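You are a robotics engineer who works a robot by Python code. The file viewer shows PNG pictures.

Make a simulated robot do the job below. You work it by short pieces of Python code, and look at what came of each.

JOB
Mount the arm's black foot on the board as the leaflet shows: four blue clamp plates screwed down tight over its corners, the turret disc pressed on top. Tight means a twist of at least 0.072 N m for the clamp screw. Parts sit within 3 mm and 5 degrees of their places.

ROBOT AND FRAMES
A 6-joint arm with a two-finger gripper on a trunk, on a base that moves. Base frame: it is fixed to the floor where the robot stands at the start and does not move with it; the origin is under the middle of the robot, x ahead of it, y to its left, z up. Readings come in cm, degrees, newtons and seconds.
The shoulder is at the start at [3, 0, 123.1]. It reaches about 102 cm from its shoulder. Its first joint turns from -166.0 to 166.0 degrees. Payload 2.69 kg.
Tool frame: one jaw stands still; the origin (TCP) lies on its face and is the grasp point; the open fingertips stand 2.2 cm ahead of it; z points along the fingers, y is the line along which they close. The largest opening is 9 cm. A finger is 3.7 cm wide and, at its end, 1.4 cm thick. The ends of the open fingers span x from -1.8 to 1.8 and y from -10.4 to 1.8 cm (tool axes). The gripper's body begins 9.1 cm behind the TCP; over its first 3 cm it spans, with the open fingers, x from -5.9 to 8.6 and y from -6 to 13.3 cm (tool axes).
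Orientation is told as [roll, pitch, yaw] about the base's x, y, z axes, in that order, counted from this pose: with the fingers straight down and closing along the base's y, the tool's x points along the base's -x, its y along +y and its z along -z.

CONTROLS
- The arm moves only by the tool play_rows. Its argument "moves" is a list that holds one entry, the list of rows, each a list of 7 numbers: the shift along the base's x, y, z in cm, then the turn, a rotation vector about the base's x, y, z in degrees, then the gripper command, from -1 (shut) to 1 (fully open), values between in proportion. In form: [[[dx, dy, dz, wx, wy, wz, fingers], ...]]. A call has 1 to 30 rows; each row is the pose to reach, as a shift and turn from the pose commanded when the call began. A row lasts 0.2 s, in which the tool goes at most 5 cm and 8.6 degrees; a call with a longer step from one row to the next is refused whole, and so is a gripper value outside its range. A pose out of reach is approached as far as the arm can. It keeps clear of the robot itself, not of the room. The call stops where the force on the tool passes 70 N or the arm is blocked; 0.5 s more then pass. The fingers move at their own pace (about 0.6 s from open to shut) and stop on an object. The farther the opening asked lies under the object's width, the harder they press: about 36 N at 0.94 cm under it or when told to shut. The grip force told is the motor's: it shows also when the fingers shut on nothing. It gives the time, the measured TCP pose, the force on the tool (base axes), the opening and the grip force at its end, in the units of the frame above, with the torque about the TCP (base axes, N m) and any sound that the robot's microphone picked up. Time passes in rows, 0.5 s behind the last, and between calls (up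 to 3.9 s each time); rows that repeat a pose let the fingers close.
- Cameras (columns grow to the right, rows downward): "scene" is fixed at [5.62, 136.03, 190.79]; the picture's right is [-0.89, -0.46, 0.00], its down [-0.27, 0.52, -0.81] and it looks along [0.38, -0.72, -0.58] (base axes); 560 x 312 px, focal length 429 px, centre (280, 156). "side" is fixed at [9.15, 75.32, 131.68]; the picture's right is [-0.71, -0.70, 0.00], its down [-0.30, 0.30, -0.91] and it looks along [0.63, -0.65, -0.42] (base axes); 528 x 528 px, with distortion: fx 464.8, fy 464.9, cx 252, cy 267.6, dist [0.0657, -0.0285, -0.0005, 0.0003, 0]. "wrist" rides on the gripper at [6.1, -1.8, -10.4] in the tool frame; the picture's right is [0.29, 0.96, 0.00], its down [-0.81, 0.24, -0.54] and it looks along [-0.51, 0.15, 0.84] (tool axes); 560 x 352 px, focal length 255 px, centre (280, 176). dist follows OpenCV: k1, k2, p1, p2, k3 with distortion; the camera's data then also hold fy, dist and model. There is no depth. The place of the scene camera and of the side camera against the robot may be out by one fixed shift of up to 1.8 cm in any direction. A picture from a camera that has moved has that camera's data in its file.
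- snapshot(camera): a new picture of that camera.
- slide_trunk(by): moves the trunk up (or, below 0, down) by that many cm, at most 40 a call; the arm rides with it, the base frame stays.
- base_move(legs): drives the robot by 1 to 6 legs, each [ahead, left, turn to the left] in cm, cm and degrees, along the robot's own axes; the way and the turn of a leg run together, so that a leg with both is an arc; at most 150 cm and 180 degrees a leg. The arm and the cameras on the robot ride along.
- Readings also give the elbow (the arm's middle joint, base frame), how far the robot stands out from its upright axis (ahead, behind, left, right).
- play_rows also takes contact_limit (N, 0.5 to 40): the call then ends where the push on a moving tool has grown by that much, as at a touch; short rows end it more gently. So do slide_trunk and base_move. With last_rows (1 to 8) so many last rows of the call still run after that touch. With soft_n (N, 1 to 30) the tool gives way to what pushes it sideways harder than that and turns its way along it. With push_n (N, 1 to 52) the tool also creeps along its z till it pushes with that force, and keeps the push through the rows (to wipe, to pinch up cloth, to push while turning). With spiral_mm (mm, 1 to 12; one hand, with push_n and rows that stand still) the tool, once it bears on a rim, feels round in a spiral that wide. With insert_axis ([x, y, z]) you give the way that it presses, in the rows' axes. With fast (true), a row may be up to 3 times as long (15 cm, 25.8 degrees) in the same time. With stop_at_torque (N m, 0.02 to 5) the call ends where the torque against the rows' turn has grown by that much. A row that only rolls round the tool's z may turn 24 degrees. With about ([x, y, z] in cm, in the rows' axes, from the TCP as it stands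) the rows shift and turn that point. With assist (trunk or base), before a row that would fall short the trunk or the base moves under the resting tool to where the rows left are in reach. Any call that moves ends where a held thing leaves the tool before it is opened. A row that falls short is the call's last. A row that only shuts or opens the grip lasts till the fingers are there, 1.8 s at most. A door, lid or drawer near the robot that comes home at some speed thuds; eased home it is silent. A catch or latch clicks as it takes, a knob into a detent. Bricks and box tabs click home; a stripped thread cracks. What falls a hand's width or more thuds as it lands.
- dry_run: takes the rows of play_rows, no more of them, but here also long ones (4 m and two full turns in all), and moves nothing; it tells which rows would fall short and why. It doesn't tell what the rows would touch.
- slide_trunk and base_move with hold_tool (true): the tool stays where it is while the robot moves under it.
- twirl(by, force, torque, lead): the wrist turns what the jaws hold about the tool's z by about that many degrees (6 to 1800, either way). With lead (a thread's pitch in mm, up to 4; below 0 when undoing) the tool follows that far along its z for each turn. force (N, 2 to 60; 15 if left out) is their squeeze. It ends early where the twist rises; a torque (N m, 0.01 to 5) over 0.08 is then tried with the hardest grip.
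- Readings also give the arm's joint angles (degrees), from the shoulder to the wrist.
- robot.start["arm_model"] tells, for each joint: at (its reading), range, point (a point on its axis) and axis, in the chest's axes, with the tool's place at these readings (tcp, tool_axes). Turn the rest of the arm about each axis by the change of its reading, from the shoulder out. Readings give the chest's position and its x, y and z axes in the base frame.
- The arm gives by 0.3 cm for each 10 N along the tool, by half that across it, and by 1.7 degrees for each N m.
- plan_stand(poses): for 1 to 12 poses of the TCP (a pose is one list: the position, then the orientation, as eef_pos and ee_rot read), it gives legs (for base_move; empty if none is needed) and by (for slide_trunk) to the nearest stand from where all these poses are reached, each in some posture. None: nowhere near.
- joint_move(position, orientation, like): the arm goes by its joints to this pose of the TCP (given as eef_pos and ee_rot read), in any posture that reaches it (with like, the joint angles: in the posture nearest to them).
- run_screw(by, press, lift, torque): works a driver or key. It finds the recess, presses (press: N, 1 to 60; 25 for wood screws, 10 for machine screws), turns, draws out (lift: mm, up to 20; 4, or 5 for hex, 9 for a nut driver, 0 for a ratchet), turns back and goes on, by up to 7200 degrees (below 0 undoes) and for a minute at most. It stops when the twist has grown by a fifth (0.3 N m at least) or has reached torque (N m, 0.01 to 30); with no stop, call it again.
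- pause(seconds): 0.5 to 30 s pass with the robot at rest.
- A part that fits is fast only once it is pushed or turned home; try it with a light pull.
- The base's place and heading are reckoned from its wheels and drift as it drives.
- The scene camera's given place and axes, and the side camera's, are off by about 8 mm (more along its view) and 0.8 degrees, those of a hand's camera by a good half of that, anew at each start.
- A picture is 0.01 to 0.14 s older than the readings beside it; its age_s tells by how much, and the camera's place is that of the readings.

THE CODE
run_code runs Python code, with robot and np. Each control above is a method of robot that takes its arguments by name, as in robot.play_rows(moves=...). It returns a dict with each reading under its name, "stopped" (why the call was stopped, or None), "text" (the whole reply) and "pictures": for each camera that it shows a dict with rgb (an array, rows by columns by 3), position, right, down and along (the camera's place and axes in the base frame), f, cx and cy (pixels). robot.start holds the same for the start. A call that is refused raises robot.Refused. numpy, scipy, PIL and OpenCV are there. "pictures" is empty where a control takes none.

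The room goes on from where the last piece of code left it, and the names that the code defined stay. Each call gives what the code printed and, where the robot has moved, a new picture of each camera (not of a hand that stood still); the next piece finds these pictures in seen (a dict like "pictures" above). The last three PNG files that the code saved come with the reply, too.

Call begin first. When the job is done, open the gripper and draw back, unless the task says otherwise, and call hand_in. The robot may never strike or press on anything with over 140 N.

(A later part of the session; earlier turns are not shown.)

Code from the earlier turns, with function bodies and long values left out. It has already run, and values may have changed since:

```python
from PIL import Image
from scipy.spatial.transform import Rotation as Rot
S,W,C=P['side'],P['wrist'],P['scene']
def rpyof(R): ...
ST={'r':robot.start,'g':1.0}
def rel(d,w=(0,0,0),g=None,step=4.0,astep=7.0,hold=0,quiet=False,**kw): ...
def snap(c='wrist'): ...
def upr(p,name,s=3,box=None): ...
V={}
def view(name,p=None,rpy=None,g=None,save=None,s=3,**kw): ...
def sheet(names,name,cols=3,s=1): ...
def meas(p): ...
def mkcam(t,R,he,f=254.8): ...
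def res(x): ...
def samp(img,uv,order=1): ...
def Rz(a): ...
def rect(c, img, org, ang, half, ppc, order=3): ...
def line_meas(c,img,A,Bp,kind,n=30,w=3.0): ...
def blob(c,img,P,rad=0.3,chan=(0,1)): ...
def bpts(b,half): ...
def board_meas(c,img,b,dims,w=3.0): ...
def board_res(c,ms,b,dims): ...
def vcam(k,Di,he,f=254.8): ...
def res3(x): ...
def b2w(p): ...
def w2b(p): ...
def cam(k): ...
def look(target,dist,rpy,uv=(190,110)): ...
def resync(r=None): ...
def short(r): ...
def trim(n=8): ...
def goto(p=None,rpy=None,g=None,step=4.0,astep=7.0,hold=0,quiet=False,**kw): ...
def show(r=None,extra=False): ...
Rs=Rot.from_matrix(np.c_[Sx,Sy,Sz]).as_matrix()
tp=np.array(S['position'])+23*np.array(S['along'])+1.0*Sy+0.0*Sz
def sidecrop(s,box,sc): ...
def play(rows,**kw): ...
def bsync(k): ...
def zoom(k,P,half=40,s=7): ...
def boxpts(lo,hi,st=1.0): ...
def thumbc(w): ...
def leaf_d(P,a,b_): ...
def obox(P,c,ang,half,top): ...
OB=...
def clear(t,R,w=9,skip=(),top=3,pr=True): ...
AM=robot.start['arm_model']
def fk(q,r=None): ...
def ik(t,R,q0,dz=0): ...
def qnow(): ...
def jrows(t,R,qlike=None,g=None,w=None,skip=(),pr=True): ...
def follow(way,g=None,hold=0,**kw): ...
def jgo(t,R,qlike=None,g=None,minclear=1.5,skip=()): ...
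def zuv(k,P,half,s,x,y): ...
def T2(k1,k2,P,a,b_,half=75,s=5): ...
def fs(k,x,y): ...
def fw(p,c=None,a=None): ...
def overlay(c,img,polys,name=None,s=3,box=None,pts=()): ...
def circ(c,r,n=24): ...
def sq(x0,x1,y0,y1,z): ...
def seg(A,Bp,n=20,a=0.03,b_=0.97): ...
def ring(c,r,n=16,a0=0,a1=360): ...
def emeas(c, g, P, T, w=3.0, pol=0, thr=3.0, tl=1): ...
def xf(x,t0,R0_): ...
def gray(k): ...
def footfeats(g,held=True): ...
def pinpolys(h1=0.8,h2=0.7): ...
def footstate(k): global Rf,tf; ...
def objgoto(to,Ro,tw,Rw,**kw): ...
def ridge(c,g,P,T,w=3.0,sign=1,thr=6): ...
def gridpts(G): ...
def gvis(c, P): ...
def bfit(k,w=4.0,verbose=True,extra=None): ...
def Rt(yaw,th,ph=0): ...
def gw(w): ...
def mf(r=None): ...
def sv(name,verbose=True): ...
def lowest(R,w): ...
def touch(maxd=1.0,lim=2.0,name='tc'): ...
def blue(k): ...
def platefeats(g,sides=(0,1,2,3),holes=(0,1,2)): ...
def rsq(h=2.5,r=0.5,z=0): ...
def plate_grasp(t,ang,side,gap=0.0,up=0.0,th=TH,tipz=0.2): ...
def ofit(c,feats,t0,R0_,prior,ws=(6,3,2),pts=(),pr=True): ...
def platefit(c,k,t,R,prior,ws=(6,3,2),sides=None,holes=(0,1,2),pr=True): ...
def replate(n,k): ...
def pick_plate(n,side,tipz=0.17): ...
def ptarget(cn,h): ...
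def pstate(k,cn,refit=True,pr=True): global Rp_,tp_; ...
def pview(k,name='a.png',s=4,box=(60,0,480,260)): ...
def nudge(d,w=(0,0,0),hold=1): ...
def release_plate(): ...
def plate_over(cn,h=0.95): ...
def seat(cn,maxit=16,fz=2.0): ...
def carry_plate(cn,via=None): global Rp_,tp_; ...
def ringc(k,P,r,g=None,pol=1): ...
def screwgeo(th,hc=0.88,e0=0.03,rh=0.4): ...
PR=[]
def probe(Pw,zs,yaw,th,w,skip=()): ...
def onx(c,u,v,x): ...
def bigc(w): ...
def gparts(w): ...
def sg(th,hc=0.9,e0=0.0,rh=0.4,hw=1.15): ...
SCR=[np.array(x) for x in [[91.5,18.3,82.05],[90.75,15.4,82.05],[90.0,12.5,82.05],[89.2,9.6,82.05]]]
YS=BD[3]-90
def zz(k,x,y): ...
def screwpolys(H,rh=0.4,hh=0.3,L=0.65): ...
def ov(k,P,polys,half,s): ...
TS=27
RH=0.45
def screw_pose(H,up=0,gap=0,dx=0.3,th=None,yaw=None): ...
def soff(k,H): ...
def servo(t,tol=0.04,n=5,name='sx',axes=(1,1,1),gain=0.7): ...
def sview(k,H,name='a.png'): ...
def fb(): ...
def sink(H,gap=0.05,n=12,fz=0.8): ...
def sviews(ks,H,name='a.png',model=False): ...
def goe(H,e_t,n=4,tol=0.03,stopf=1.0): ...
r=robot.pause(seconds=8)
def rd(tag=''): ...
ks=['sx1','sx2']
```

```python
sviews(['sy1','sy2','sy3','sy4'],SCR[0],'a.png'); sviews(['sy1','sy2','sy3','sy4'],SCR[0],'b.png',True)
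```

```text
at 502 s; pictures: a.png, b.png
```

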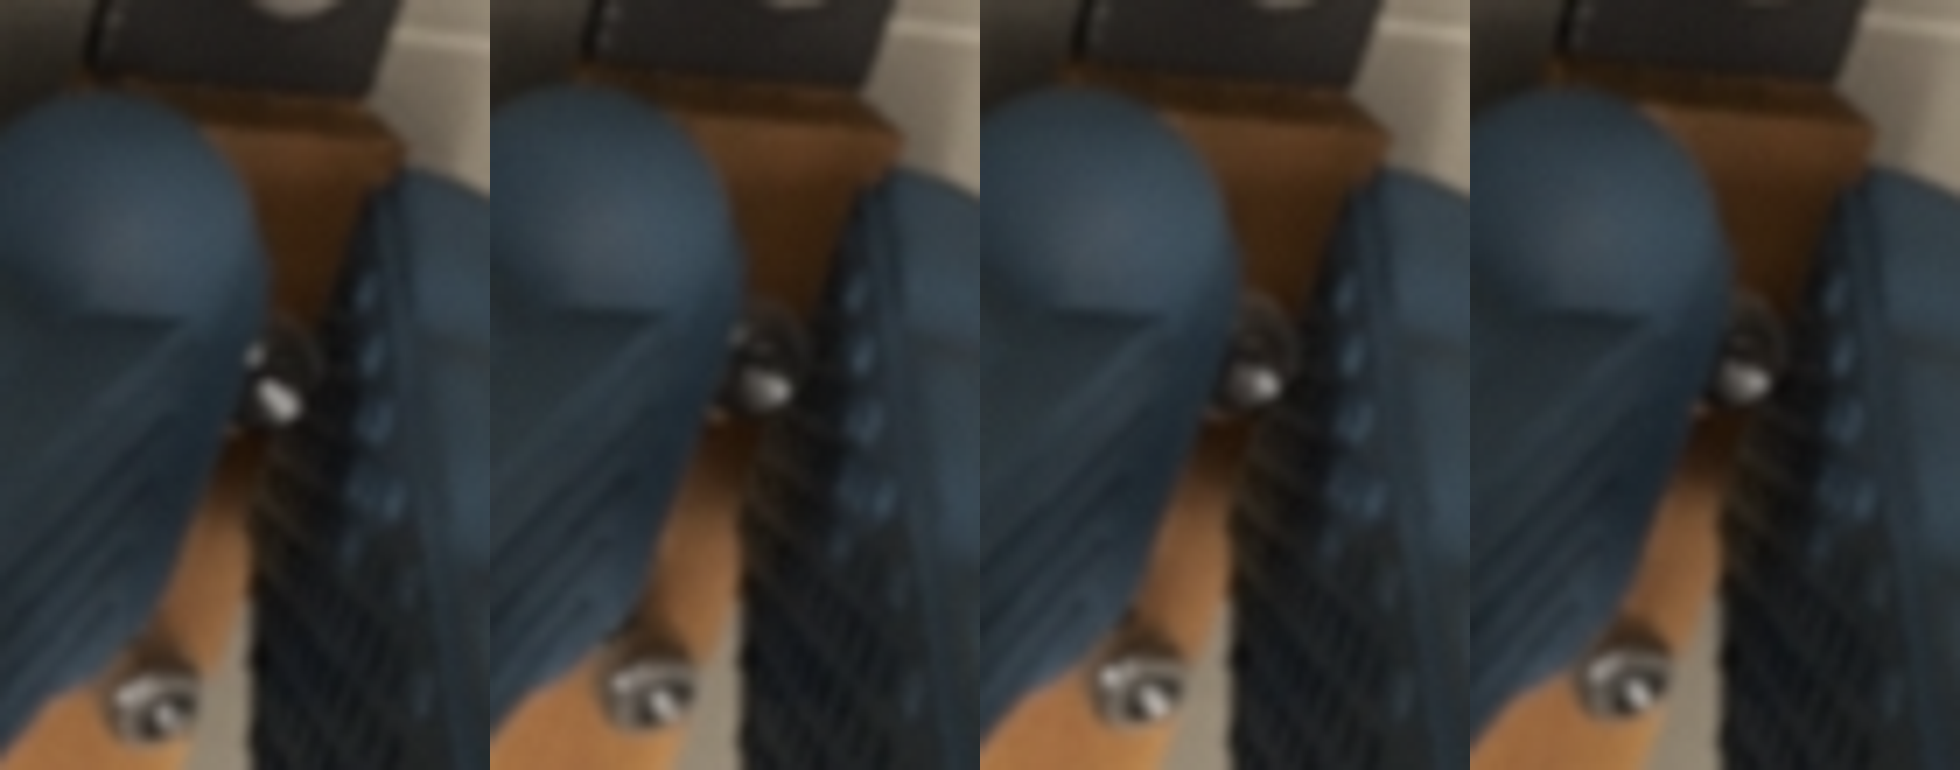

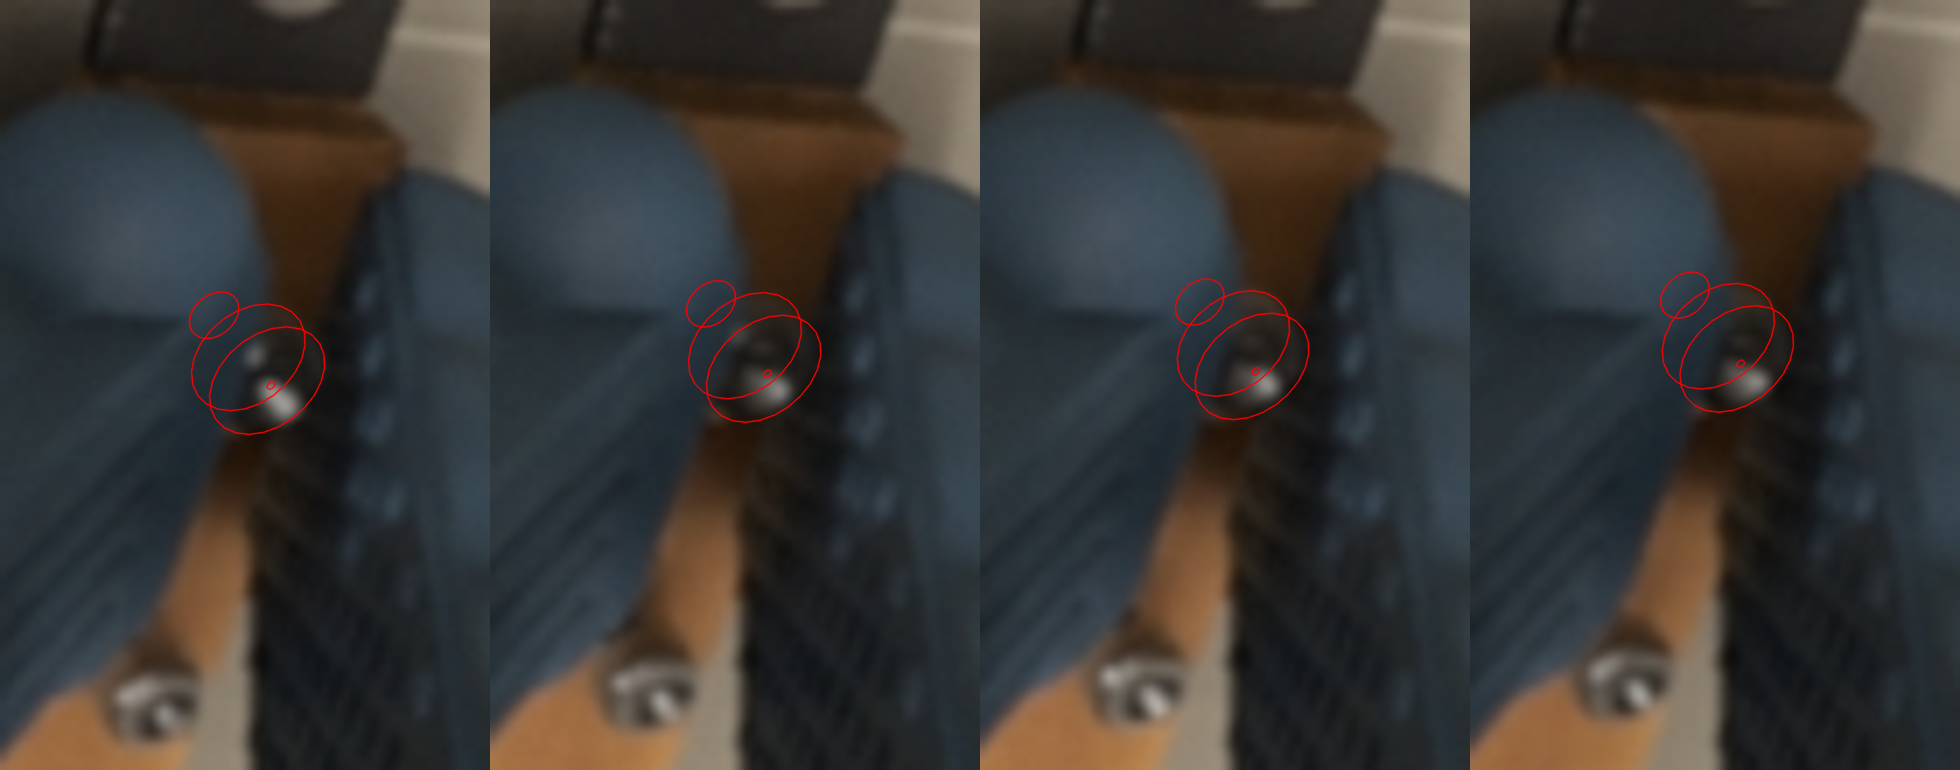

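```python
ks=['sy4']
for i in range(3):
    nudge([0,0,0.09],hold=1); rd('up'); sv('sz%d'%i,False); ks.append('sz%d'%i)
    if ST['r']['grip_force']<0.5: break
sviews(ks,SCR[0],'a.png',True)
```

```text
up [-0.118 -0.091  0.231] [ 0.045 -0.05   0.   ] 0.64 0.0
at 505 s; pictures: scene, wrist, side, a.png
```

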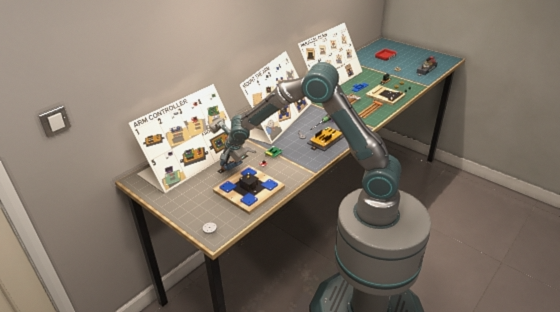

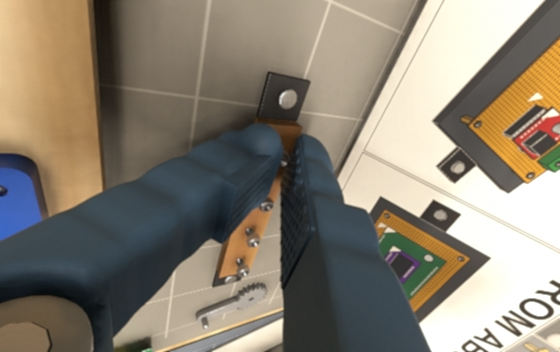

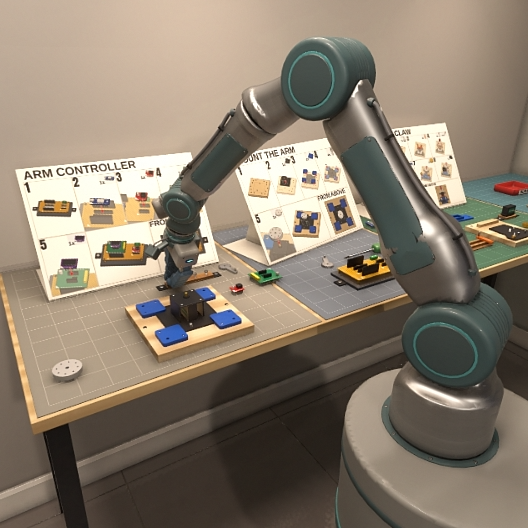

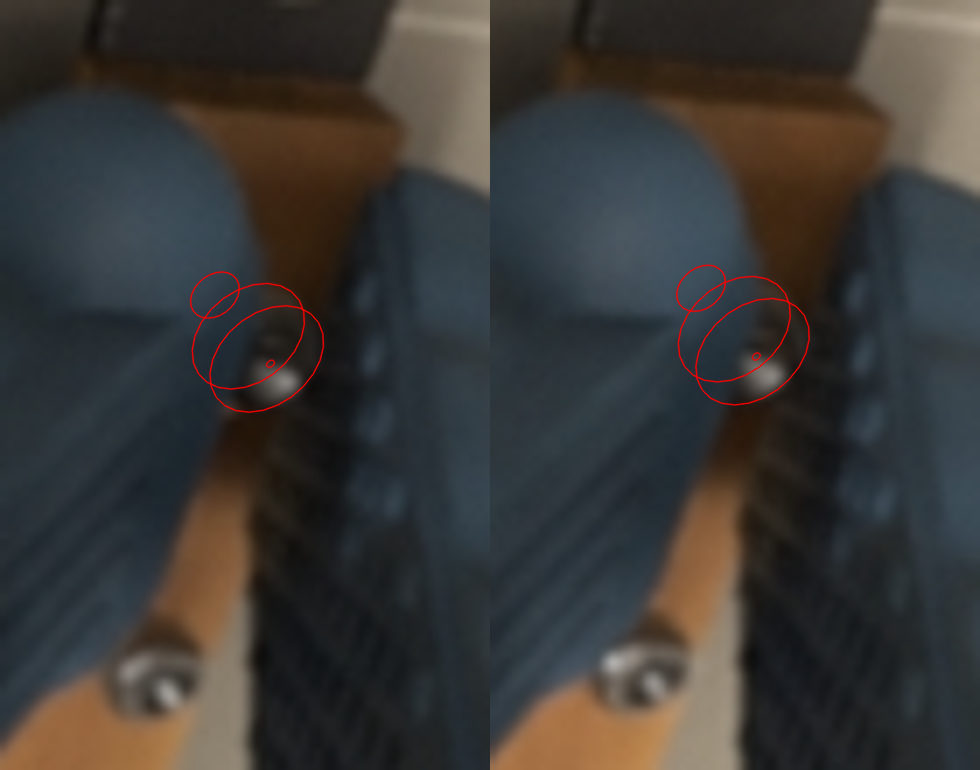

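```python
rel([0,0,0],g=gw(1.0),hold=2,quiet=True); sv('sx',False)
goe(SCR[0],[-0.02,0,0.06]); print('-'); goe(SCR[0],[-0.04,0,-0.07],stopf=0.6,n=5,tol=0.02)
sv('sx1',False)
rd('open'); rel([0,0,0],g=gw(0.3),hold=3,quiet=True); rd('shut'); sv('sx2',False)
ks=['sx1','sx2']
for i in range(4):
    if ST['r']['grip_force']<0.5 or ST['r']['grip_width']<0.35: break
    nudge([0,0,0.1],hold=1); rd('up'); sv('sy%d'%i,False); ks.append('sy%d'%i)
sviews(ks[:2]+ks[2:][-2:],SCR[0],'a.png')
```

```text
[ 0.014 -0.1    0.112] [0.36  0.201 0.42 ] 0.99
[0.029 0.027 0.076] [0.048 0.054 0.12 ] 0.99
[-0.116 -0.005  0.021] [ 0.299 -0.303 -0.15 ] 0.99
[ 0.032 -0.031 -0.015] [-0.037  0.021 -0.31 ] 0.99
-
[-0.031  0.029 -0.049] [0.12  0.208 0.04 ] 0.99
[-0.028  0.026 -0.048] [ 0.103 -0.19  -0.19 ] 0.99
[-0.018  0.009 -0.071] [0.342 0.113 0.24 ] 0.99
[-0.008 -0.012  0.   ] [-0.155 -0.384 -0.31 ] 0.99
[-0.011 -0.01  -0.004] [-0.282 -0.221 -0.11 ] 0.99
open [-0.011 -0.009 -0.004] [ 0.059 -0.067  0.28 ] 0.99 0.1
shut [-0.032  0.047 -0.034] [1.95  0.029 0.51 ] 0.59 15.1
up [ 0.08  -0.042  0.063] [2.961 0.581 0.73 ] 0.59 13.8
up [ 0.03  -0.064  0.12 ] [ 2.904  0.1   -0.38 ] 0.47 13.4
up [-0.022 -0.07   0.234] [ 2.251 -0.128 -0.11 ] 0.1 0.2
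at 527 s; pictures: scene, wrist, side, a.png
```

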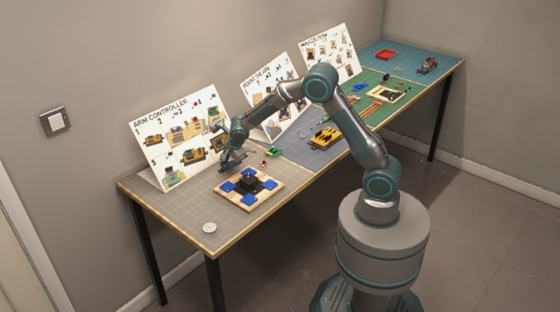

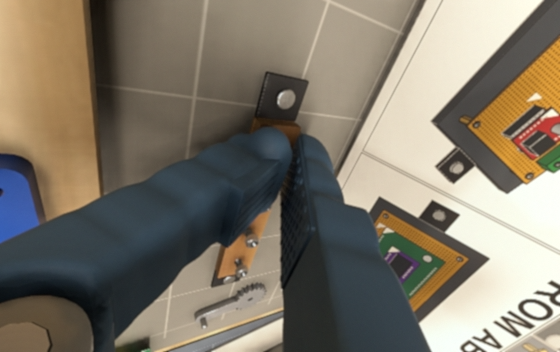

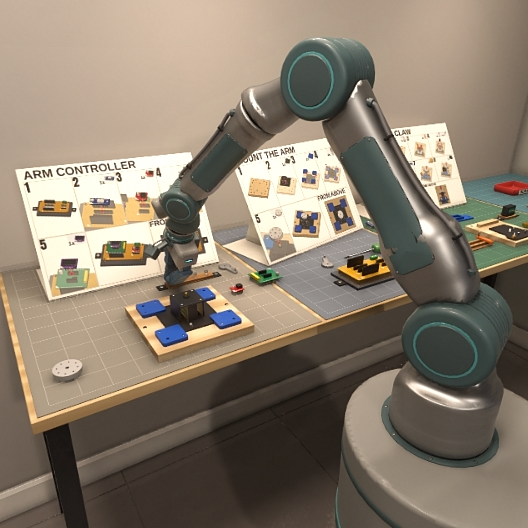

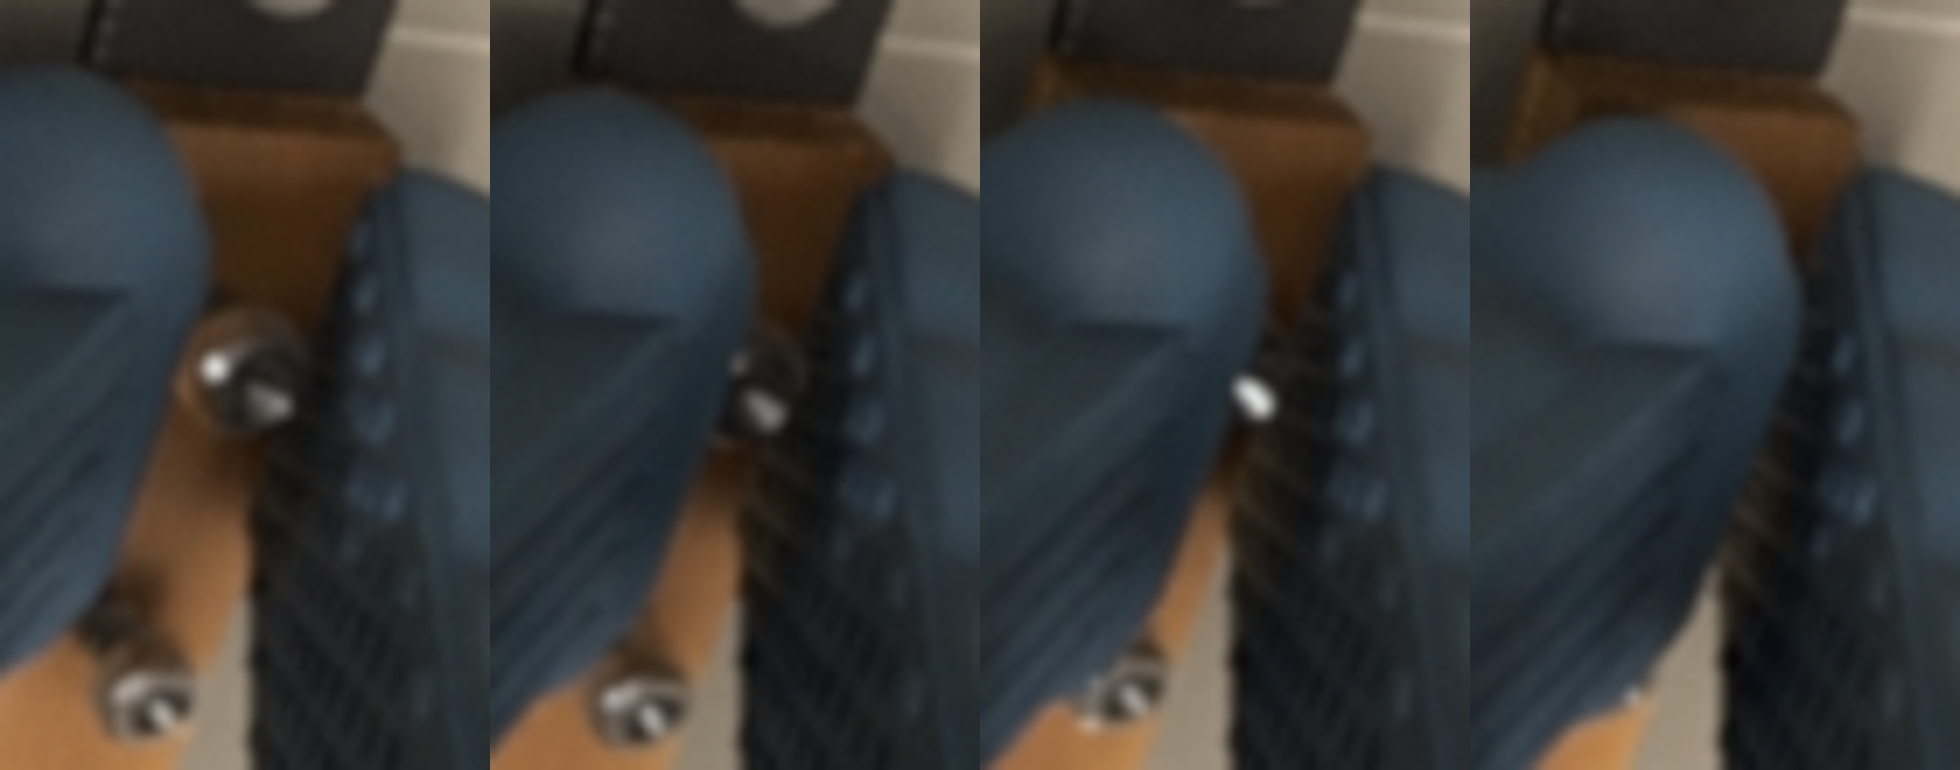

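```python
rel([0,0,0],g=gw(0.75),hold=3); sv('sx',False); print(soff('sx',SCR[0]),fb())
rel([0,0,0],g=gw(1.15),hold=3); sv('sx1',False); print(soff('sx1',SCR[0]),fb())
rel([0,0,1.5],step=0.3); goto(*screw_pose(SCR[0],2.5,gap=1.2),g=gw(3.0),hold=2,quiet=True); sv('s8')
Image.fromarray(np.hstack([overlay(cam(k),V[k]['rgb'],[],None,6,(180,100,300,280)) for k in ['s7','s8']])).save('a.png')
```

```text
t 527.7 pos [91.36, 18.09, 83.28] rot [26.9, -0.1, -105.1] F [-0.2, -0.1, 0.1] T [0.02, 0.0, 0.03] w 0.8 gf 0.2 stop None
   | mean force: [0.4, -0.47, -0.01]
(array([-0.035, -0.086,  0.184]), array([-0.061,  0.081, -0.014])) [ 0.509 -0.35  -0.01 ]
t 528.7 pos [91.28, 17.99, 83.32] rot [26.9, -0.1, -105.1] F [-0.3, -0.4, 0.1] T [0.0, -0.02, 0.01] w 1.2 gf 0.0 stop None
   | mean force: [0.15, 0.0, -0.02]
(array([-0.018, -0.104,  0.253]), array([-0.098,  0.126, -0.011])) [ 0.145  0.039 -0.02 ]
t 530.0 pos [91.37, 18.24, 84.9] rot [26.8, -0.1, -105.1] F [0.3, -0.6, -0.1] T [0.01, 0.03, 0.01] w 1.2 gf 0.2 stop None
bfit s8 [-0.12  -0.07  -0.024 -0.013 -0.001  0.073] n 0 32 mad 0.12 true-cmd [ 0.102  0.03  -0.107] [ 0.182 -0.125 -0.041]
at 531 s; pictures: scene, wrist, side, a.png
```

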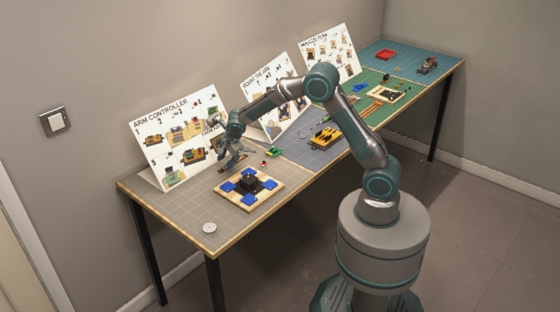

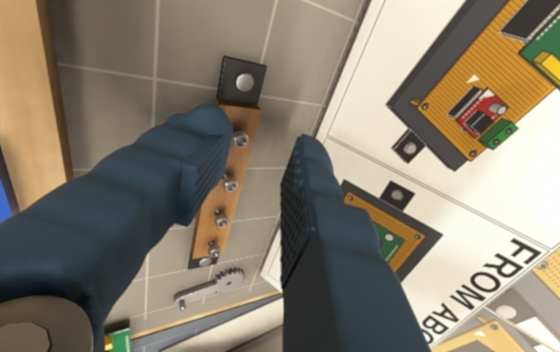

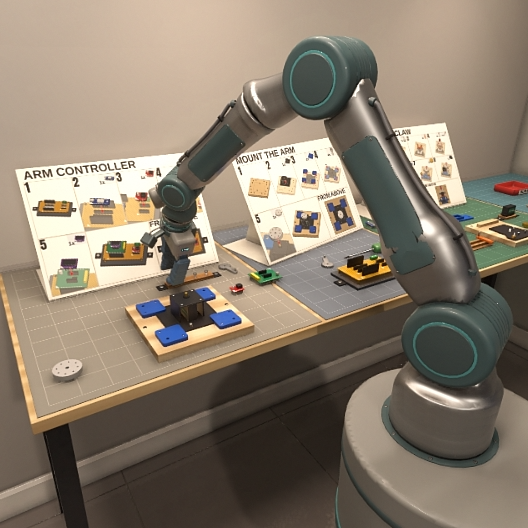

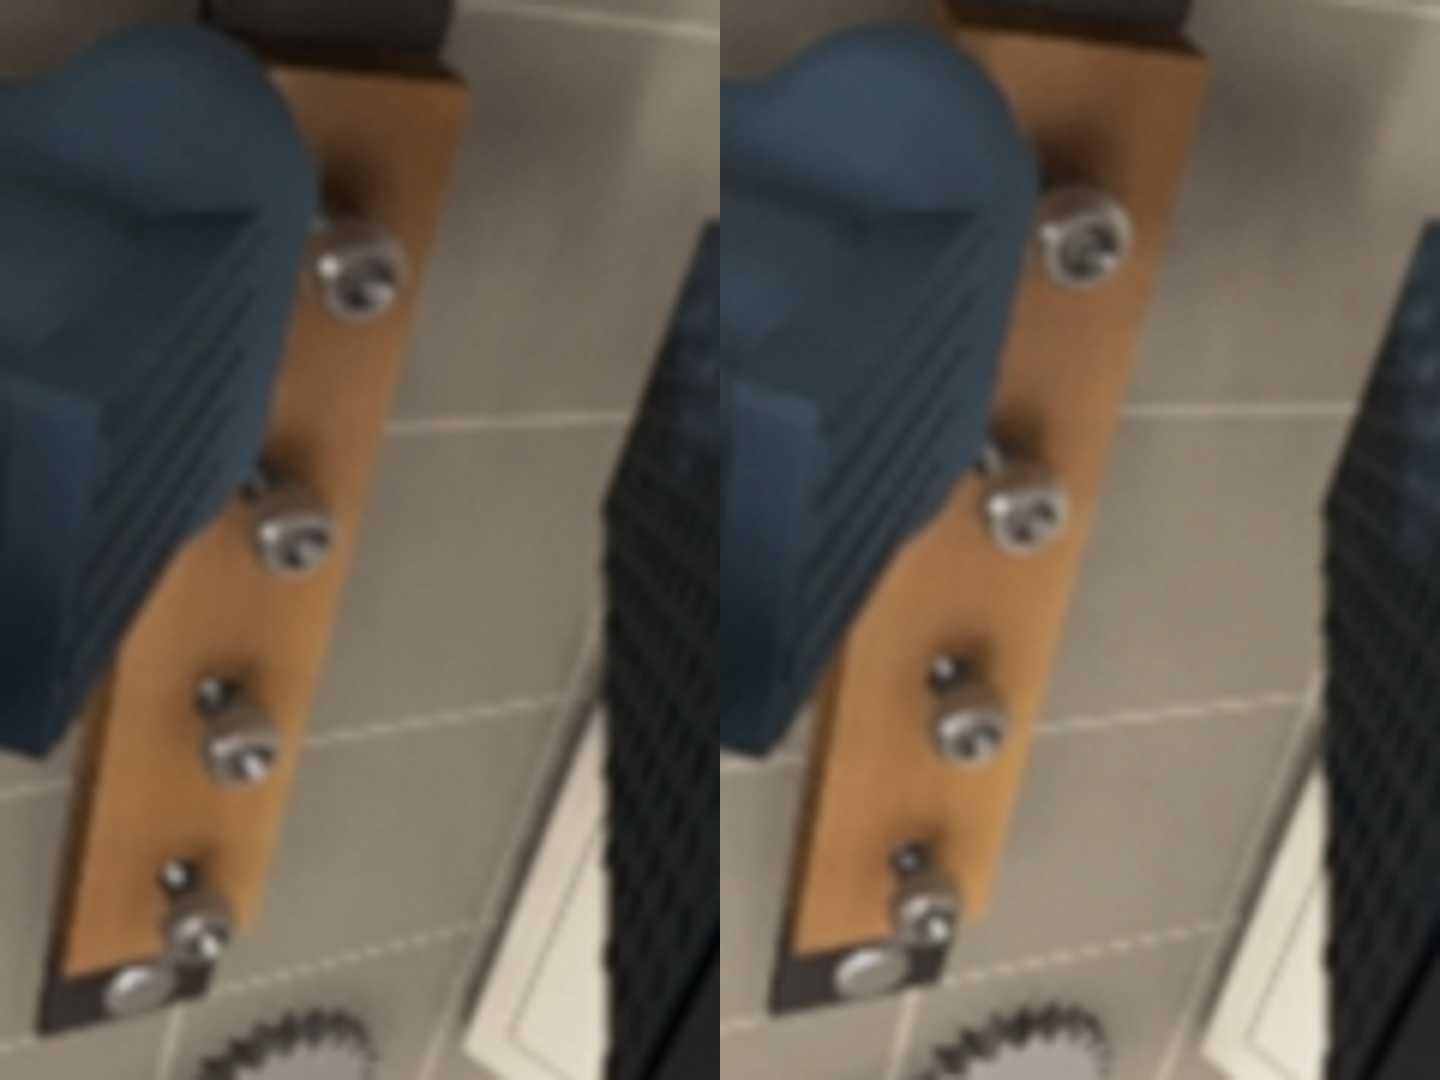

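```python
import inspect
print(list(V.keys()))
for c in ['scene','side','wrist']:
    r=robot.snapshot(camera=c); im=Image.fromarray(r['pictures'][c]['rgb']); im.resize((im.width*2,im.height*2),Image.BICUBIC).save(c+'.png')
```

```text
['b0', 'b1', 'f0', 'g1', 'sg1', 'g0.3', 'sg0.3', 'g-0.3', 'sg-0.3', 'g-0.8', 'sg-0.8', 'g-1', 'sg-1', 'c0', 'c1', 'c2', 'c3', 'c4', 'c5', 'c6', 'c7', 'c8', 'c9', 'c10', 'c11', 'c12', 'f1', 'f2', 'f3', 'f4', 'p23', 'drv0', 'far', 'h1', 'h0.4', 'h0.1', 'h-0.1', 'h-0.4', 'h-0.8', 'h-0.9', 'h-1', 'b2', 's0', 's1', 'p1a', 'p1b', 'd0', 'd1', 't0', 't1', 't2', 'fg0', 'fg1', 'fg2', 'fp0', 'fp1', 'fp2', 'fp3', 'fp4', 'p2a', 'p3a', 'tc0', 'tc', 'p3b', 'P3c', 'P3d', 'P3e', 'P3f', 'pl', 'pv0', 'p2b', 'P2c', 'P2d', 'P2e', 'P2f', 'pv2', 'p1c', 'P1c', 'P1d', 'P1e', 'P1f', 'pv3', 'p4a', 'p4c', 'P4c', 'P4d', 'P4e', 'P4f', 'a0', 'a1', 'a2', 's5', 's6', 's7', 'sx', 'sx1', 'sx2', 'sx3', 'sx4', 'sy0', 'sy1', 'sy2', 'sy3', 'sy4', 'sz0', 's8']
at 531 s; pictures: scene.png, side.png, wrist.png
```

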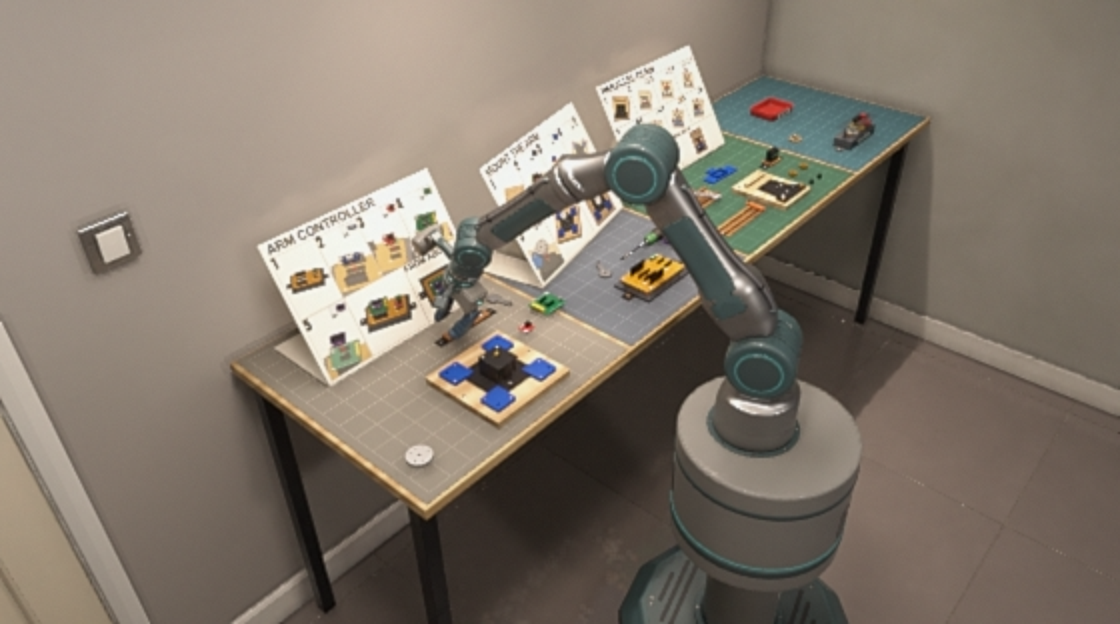

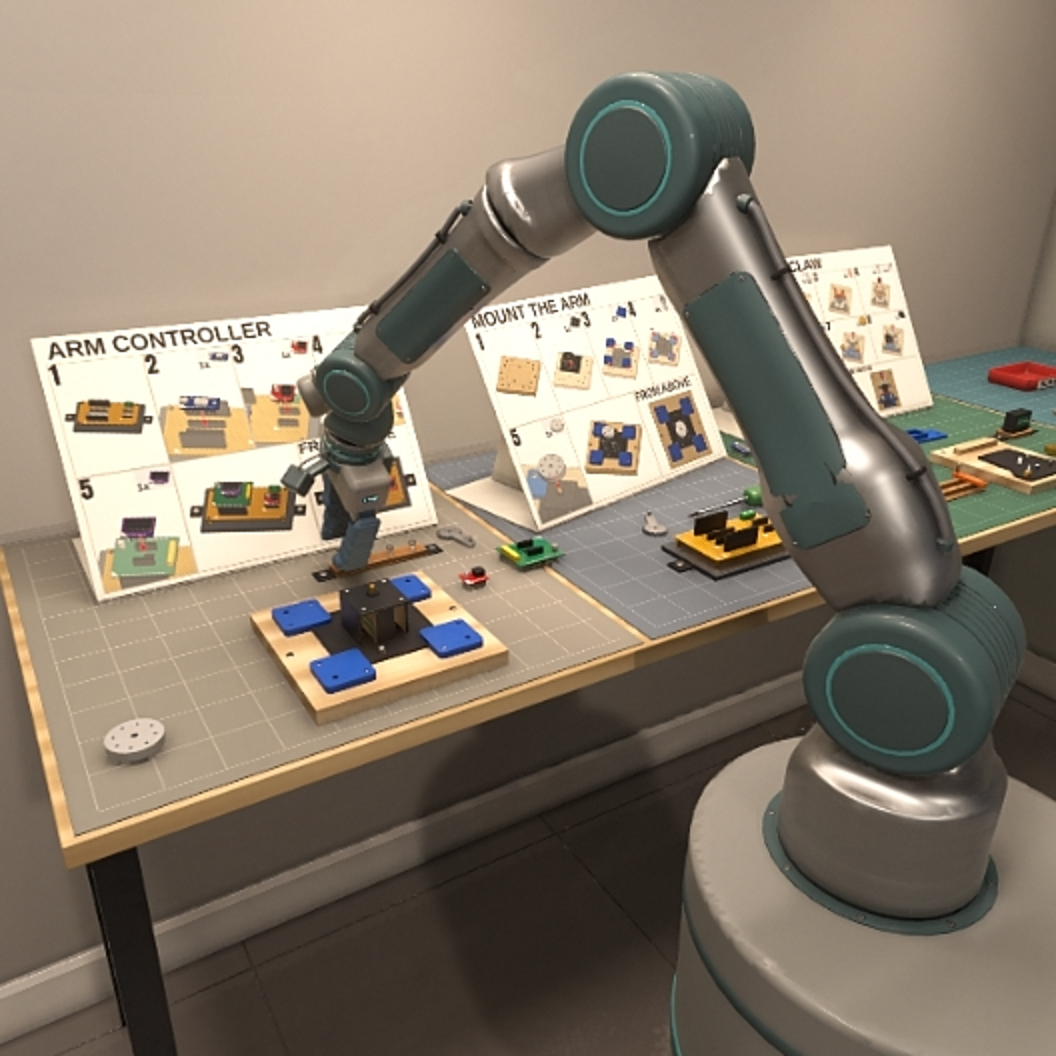

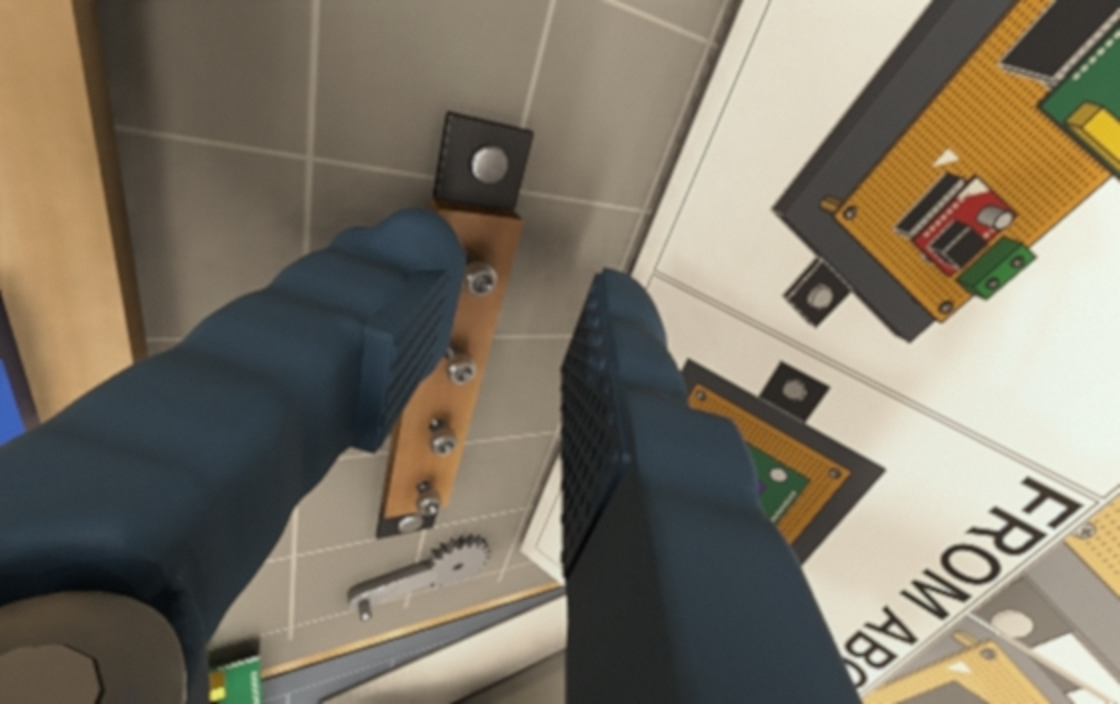

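```python
H0=SCR[0]
for th in (10,12,14,16):
    t_,R_=screw_pose(H0,0.3,0.3,th=th); print(th,ik(t_,R_,qnow())); clear(t_,R_,3.0)
for th in (16,18,20,22,24,27): print(th,sg(th,0.87,0,RH,1.18))
print(list(OB.keys())); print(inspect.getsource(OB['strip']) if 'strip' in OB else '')
print(ST['r']['text'])
```

```text
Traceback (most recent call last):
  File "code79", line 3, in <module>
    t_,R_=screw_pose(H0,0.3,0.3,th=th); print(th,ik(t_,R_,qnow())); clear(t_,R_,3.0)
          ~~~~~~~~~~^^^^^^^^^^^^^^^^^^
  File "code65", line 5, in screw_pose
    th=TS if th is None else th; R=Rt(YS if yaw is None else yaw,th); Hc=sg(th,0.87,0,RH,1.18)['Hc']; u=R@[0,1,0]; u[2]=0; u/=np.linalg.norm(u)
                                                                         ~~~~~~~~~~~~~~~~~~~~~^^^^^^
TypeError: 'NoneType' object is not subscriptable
at 531 s; pictures: none, as the robot has not moved
```

```python
def screw_pose(H,up=0,gap=0,dx=0.3,th=None,yaw=None):
    th=TS if th is None else th; R=Rt(YS if yaw is None else yaw,th); a=np.radians(th)
    Hc=np.array([0.03,2.25-0.87/np.cos(a)])+RH*np.array([-np.cos(a),-np.sin(a)]); u=R@[0,1,0]; u[2]=0; u/=np.linalg.norm(u)
    return H+[0,0,-0.06+up]+gap*u-R@[dx,Hc[0],Hc[1]],R
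H0=SCR[0]
for th in (10,12,14,16):
    t_,R_=screw_pose(H0,0.3,0.3,th=th); print(th,ik(t_,R_,qnow())); clear(t_,R_,3.0)
for th in (16,18,20,22,24,27): print(th,sg(th,0.87,0,RH,1.18))
print(list(OB.keys()))
print(ST['r']['text'])
```

```text
10 (array([ -4.86 ,  36.317,   0.   ,  87.406,  -4.587,  46.916, 112.922]), np.float64(2.526746756822983e-06))
clear [(0.34, 'fix', 'strip'), (1.03, 'thumb', 'table'), (1.27, 'fix', 'table')]
12 (array([ -5.143,  35.409,   0.   ,  89.355,  -5.87 ,  44.066, 114.167]), np.float64(2.3559867134318356e-06))
clear [(0.34, 'fix', 'strip'), (0.88, 'thumb', 'table'), (1.27, 'fix', 'table')]
14 (array([ -5.432,  34.554,   0.   ,  91.26 ,  -7.331,  41.236, 115.604]), np.float64(2.1849045727346635e-06))
clear [(0.34, 'fix', 'strip'), (0.73, 'thumb', 'table'), (1.2, 'thumb', 'strip')]
16 (array([ -5.725,  33.752,   0.   ,  93.123,  -9.008,  38.428, 117.272]), np.float64(1.994356814151927e-06))
clear [(0.34, 'fix', 'strip'), (0.58, 'thumb', 'table'), (1.13, 'thumb', 'strip')]
16 None
18 None
20 None
22 None
24 {'w': 0.52, 'Hc': array([-0.381,  1.115]), 'beta': 28.3, 'cl': [0.24, 0.17, 0.13, 0.1, 0.13], 'tablecl': 0.63}
27 {'w': 0.605, 'Hc': array([-0.371,  1.069]), 'beta': 13.2, 'cl': [0.08, 0.05, 0.01, -0.02, 0.03], 'tablecl': 0.48}
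['leafL', 'leafM', 'leafR', 'table', 'board', 'foot', 'pcb', 'green', 'strip', 'shaft', 'red', 'pFR', 'pFL', 'pNL', 'rail', 'purple', 'pNR']
time_s: 530.7
eef_pos: [92.73, 17.89, 85.55]
ee_rot: [27.0, 0.2, -105.2]
wrist_force: [-0.5, 1.0, -0.4]
mean force: [0.57, 0.28, -0.27]
ft_torque: [0.0, -0.01, -0.01]
grip_width: 3.01
grip_force: 0.1
joint angles: [-7.2, 29.3, 0.0, 100.0, -22.3, 26.8, 130.4]
elbow: [50.72, 16.45, 127.9]
joints allow a turn about the tool's z of: [40.0, -300.0]
trunk travel left (down, up): [-1.1, 52.9]
robot x, y, heading: [24.54, 13.73, 0.2]
stands out: [77.3, 27.0, 27.0, 27.0]
chest position: [24.88, 13.66, 94.24]
chest axes: [[1.0, 0.0016, -0.0032], [-0.0016, 1.0, -0.0003], [0.0032, 0.0003, 1.0]]
at 531 s; pictures: none, as the robot has not moved
```

```python
print(type(V['sg1']),V['sg1'].keys()); print(tp,rpyof(Rs) if np.shape(Rs)==(3,3) else Rs)
ims=[np.array(Image.fromarray(V[k]['rgb']).resize((1056,1056),Image.BICUBIC)) for k in ('sg1','sg-0.8')]
Image.fromarray(np.hstack(ims)).save('a.png')
print(PR)
```

```text
<class 'dict'> dict_keys(['position', 'right', 'down', 'along', 'f', 'cx', 'cy', 'fy', 'dist', 'model', 'age_s', 'rgb'])
[ 24.438  61.12  121.953] [ -0.001  25.017 -45.635]
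[(8.99, 4, np.float64(-30.612159971024454), np.float64(1.1559597988118888), np.float64(0.65)), (8.96, 14, np.float64(-20.189779935839912), np.float64(1.1013469116126189), np.float64(0.32)), (8.96, 24, np.float64(-10.508930294327078), np.float64(1.0162652020154208), np.float64(1.15)), (8.96, 34, np.float64(-0.4476154599651586), np.float64(0.9345523134389776), np.float64(1.66))]
at 531 s; pictures: none, as the robot has not moved
```

View a.png

```text
The path a.png is not an absolute path, it should start with `/`. Maybe you meant /a.png?
```

```python
import os
print(os.getcwd(),os.listdir('.')[:20])
ims=[np.array(Image.fromarray(V[k]['rgb']).resize((1056,1056),Image.BICUBIC)) for k in ('sg1','sg-0.8')]
Image.fromarray(ims[0]).save('g1.png');Image.fromarray(ims[1]).save('g2.png')
```

```text
/workdir/runs/start0 ['now.json', 'wrist.png', '.link', '.new', 'a.png', '.mark', 'c.png', 'scene.png', '.shown', 'printed.txt', 'pics', 'side.png', 'b.png']
at 531 s; pictures: g1.png, g2.png
```

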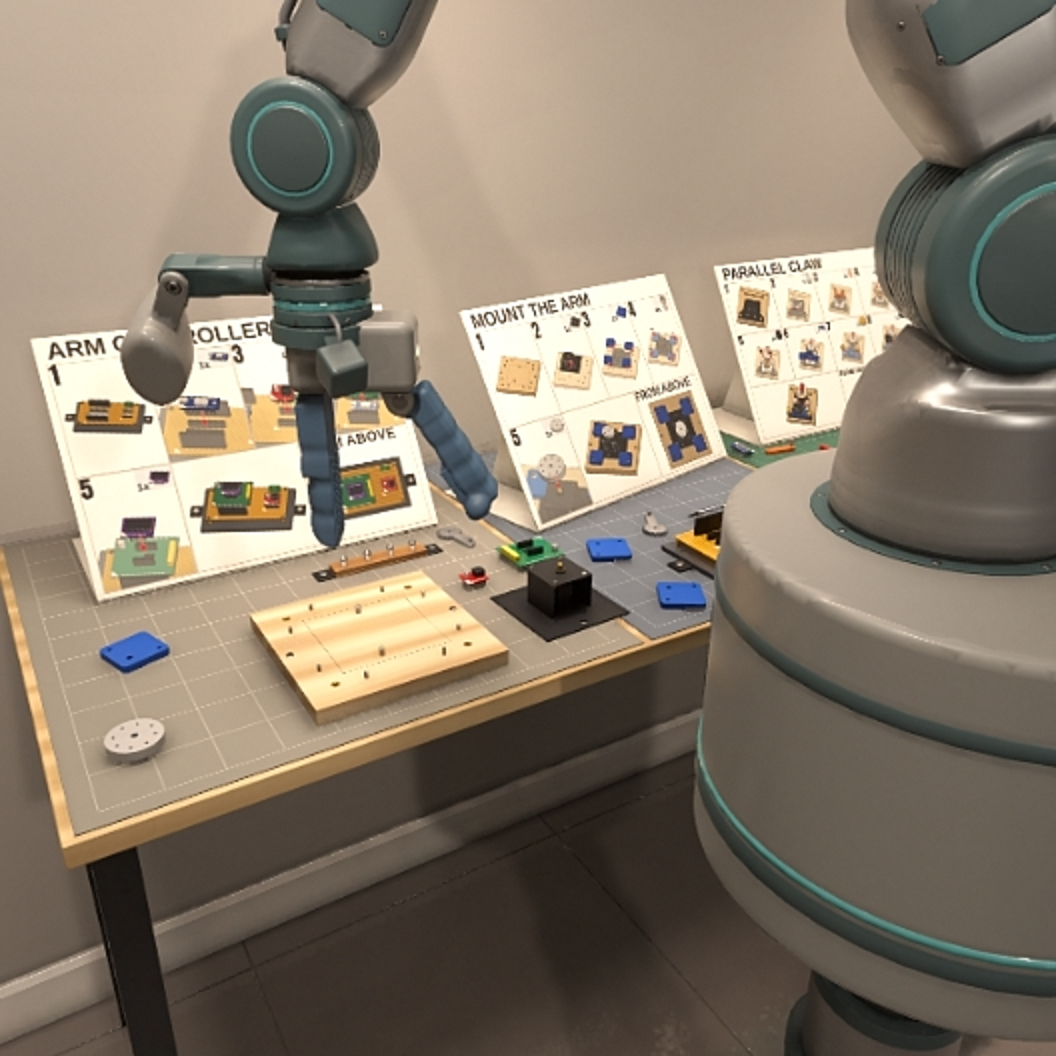

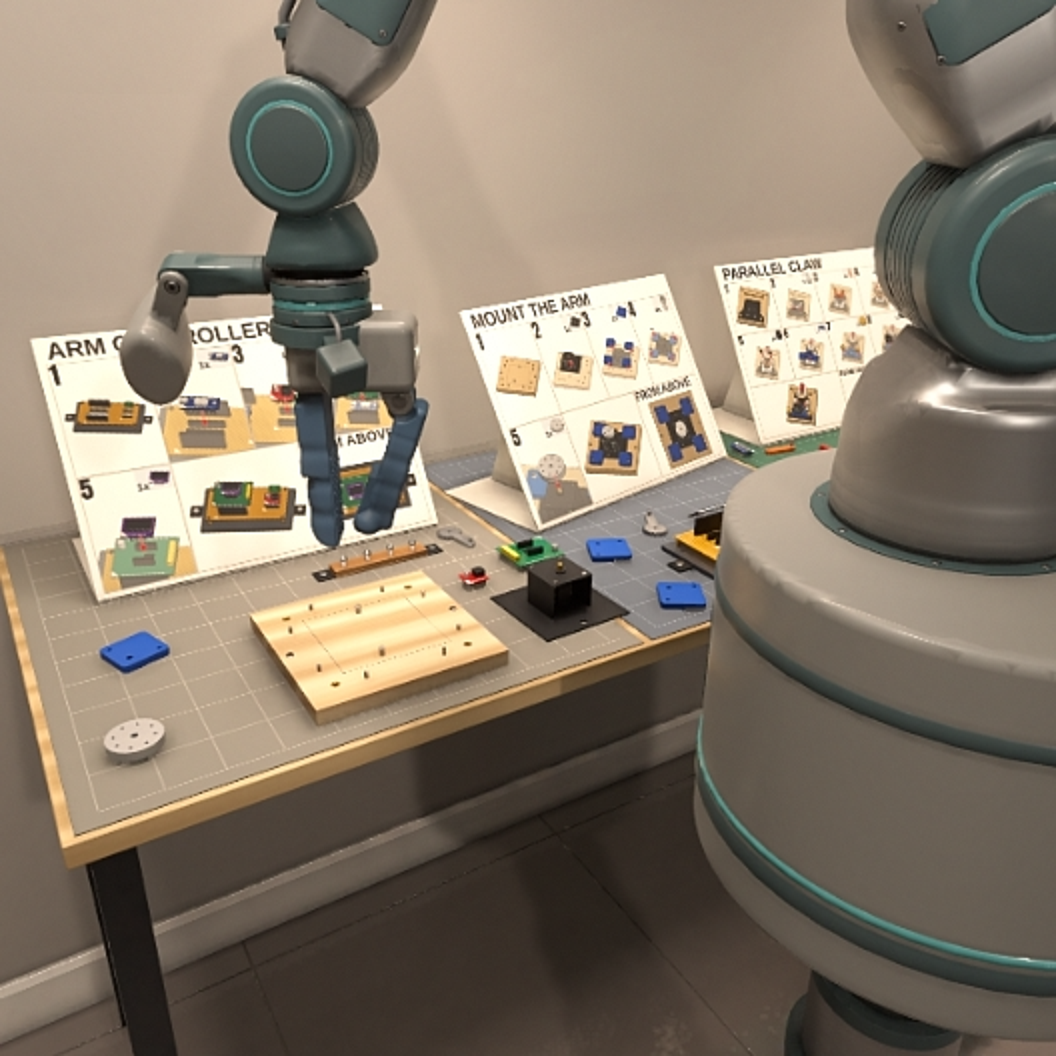

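```python
r=robot.slide_trunk(by=22); resync(r); show()
SP=np.array(S['position']) if isinstance(S,dict) and 'position' in S else None
sc=robot.snapshot(camera='side')['pictures']['side']; SCAM={k:v for k,v in sc.items() if k!='rgb'}; print(SCAM)
```

```text
t 534.0 pos [92.66, 18.04, 107.48] rot [27.0, 0.3, -105.1] F [0.2, 0.5, -1.5] T [0.0, -0.02, 0.0] w 3.01 gf 0.0 stop None
{'position': array([  9.15,  75.32, 131.68]), 'right': array([-0.715, -0.699,  0.   ]), 'down': array([-0.296,  0.302, -0.906]), 'along': array([ 0.634, -0.648, -0.423]), 'f': 464.8, 'cx': 252.0, 'cy': 267.6, 'fy': 464.9, 'dist': array([ 0.066, -0.029, -0.001,  0.   ,  0.   ]), 'model': 'radial', 'age_s': 0.054}
at 534 s; pictures: scene, wrist, side
```

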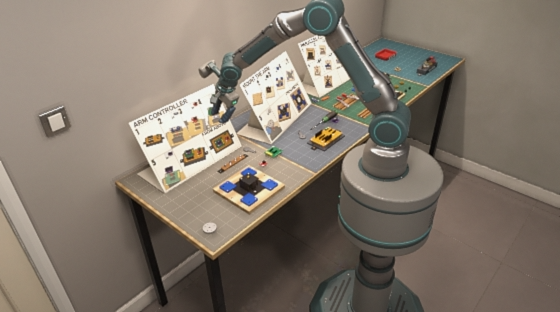

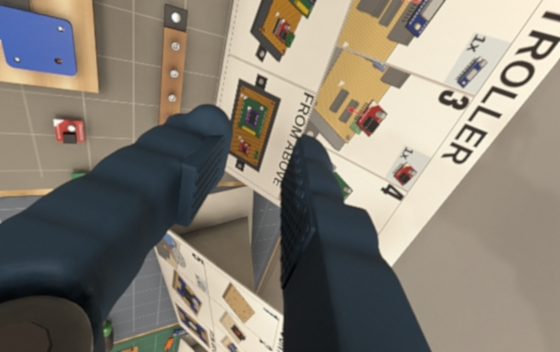

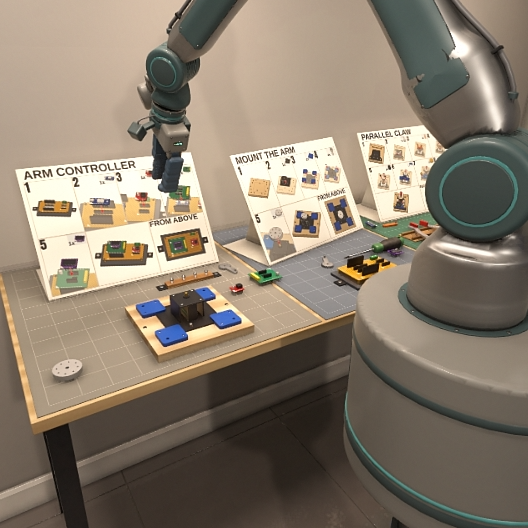

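```python
cr,cd,ca,cpos=[np.array(SCAM[k],float) for k in ('right','down','along','position')]
Rbase=Rot.from_matrix(np.array([-cr,ca,cd]).T).as_matrix()
tcl=cpos+32*ca+7*cd
print(tcl,rpyof(Rbase))
for a_ in (0,45,90,-45,-90,180):
    Rr=Rbase@Rot.from_euler('z',a_,degrees=True).as_matrix()
    for q0 in ([80,0,0,110,0,60,130],[80,0,0,110,0,60,0]):
        print(a_,ik(tcl,Rr,q0))
print(AM['range'])
```

```text
[ 27.355  56.706 111.804] [ -25.017   -0.    -135.633]
0 (array([ 100.859,  -14.83 ,    0.   ,  253.391, -151.804,   47.167,  197.525]), np.float64(1.3971744474770094e-05))
0 (array([100.877, -14.843,   0.   , 253.373,  28.211, -47.145,  17.485]), np.float64(8.715314668134106e-06))
45 (array([ 100.869,  -14.832,    0.   ,  253.387, -151.8  ,   47.167,  242.512]), np.float64(1.6797224076338392e-05))
45 (array([100.887, -14.844,   0.   , 253.37 ,  28.215, -47.145,  62.471]), np.float64(9.492240744350023e-06))
90 (array([ 280.905,    3.692,    0.   ,  129.844, -144.695,  -36.86 ,   97.968]), np.float64(8.743714386474048e-06))
90 (array([100.893, -14.84 ,   0.   , 253.359,  28.219, -47.141, 107.462]), np.float64(1.1119910349128711e-05))
-45 (array([ 100.85 ,  -14.824,    0.   ,  253.385, -151.806,   47.164,  152.535]), np.float64(1.1298517152870597e-05))
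-45 (array([100.868, -14.837,   0.   , 253.367,  28.209, -47.142, -27.506]), np.float64(9.010725683644525e-06))
-90 (array([ 100.848,  -14.816,    0.   ,  253.373, -151.804,   47.159,  107.534]), np.float64(8.914084206254174e-06))
-90 (array([100.866, -14.829,   0.   , 253.356,  28.211, -47.137, -72.506]), np.float64(1.028598943479576e-05))
180 (array([ 280.894,    3.679,    0.   ,  129.861, -144.694,  -36.853,  187.975]), np.float64(1.2818849210389376e-05))
180 (array([ 100.882,  -14.827,    0.   ,  253.342,   28.218,  -47.134, -162.529]), np.float64(1.4611101310938181e-05))
[[-164.0, 164.0], [-84.0, 118.0], [0.0, 0.0], [2.0, 147.0], [-164.0, 164.0], [-115.0, 115.0], [-172.0, 172.0]]
at 534 s; pictures: none, as the robot has not moved
```

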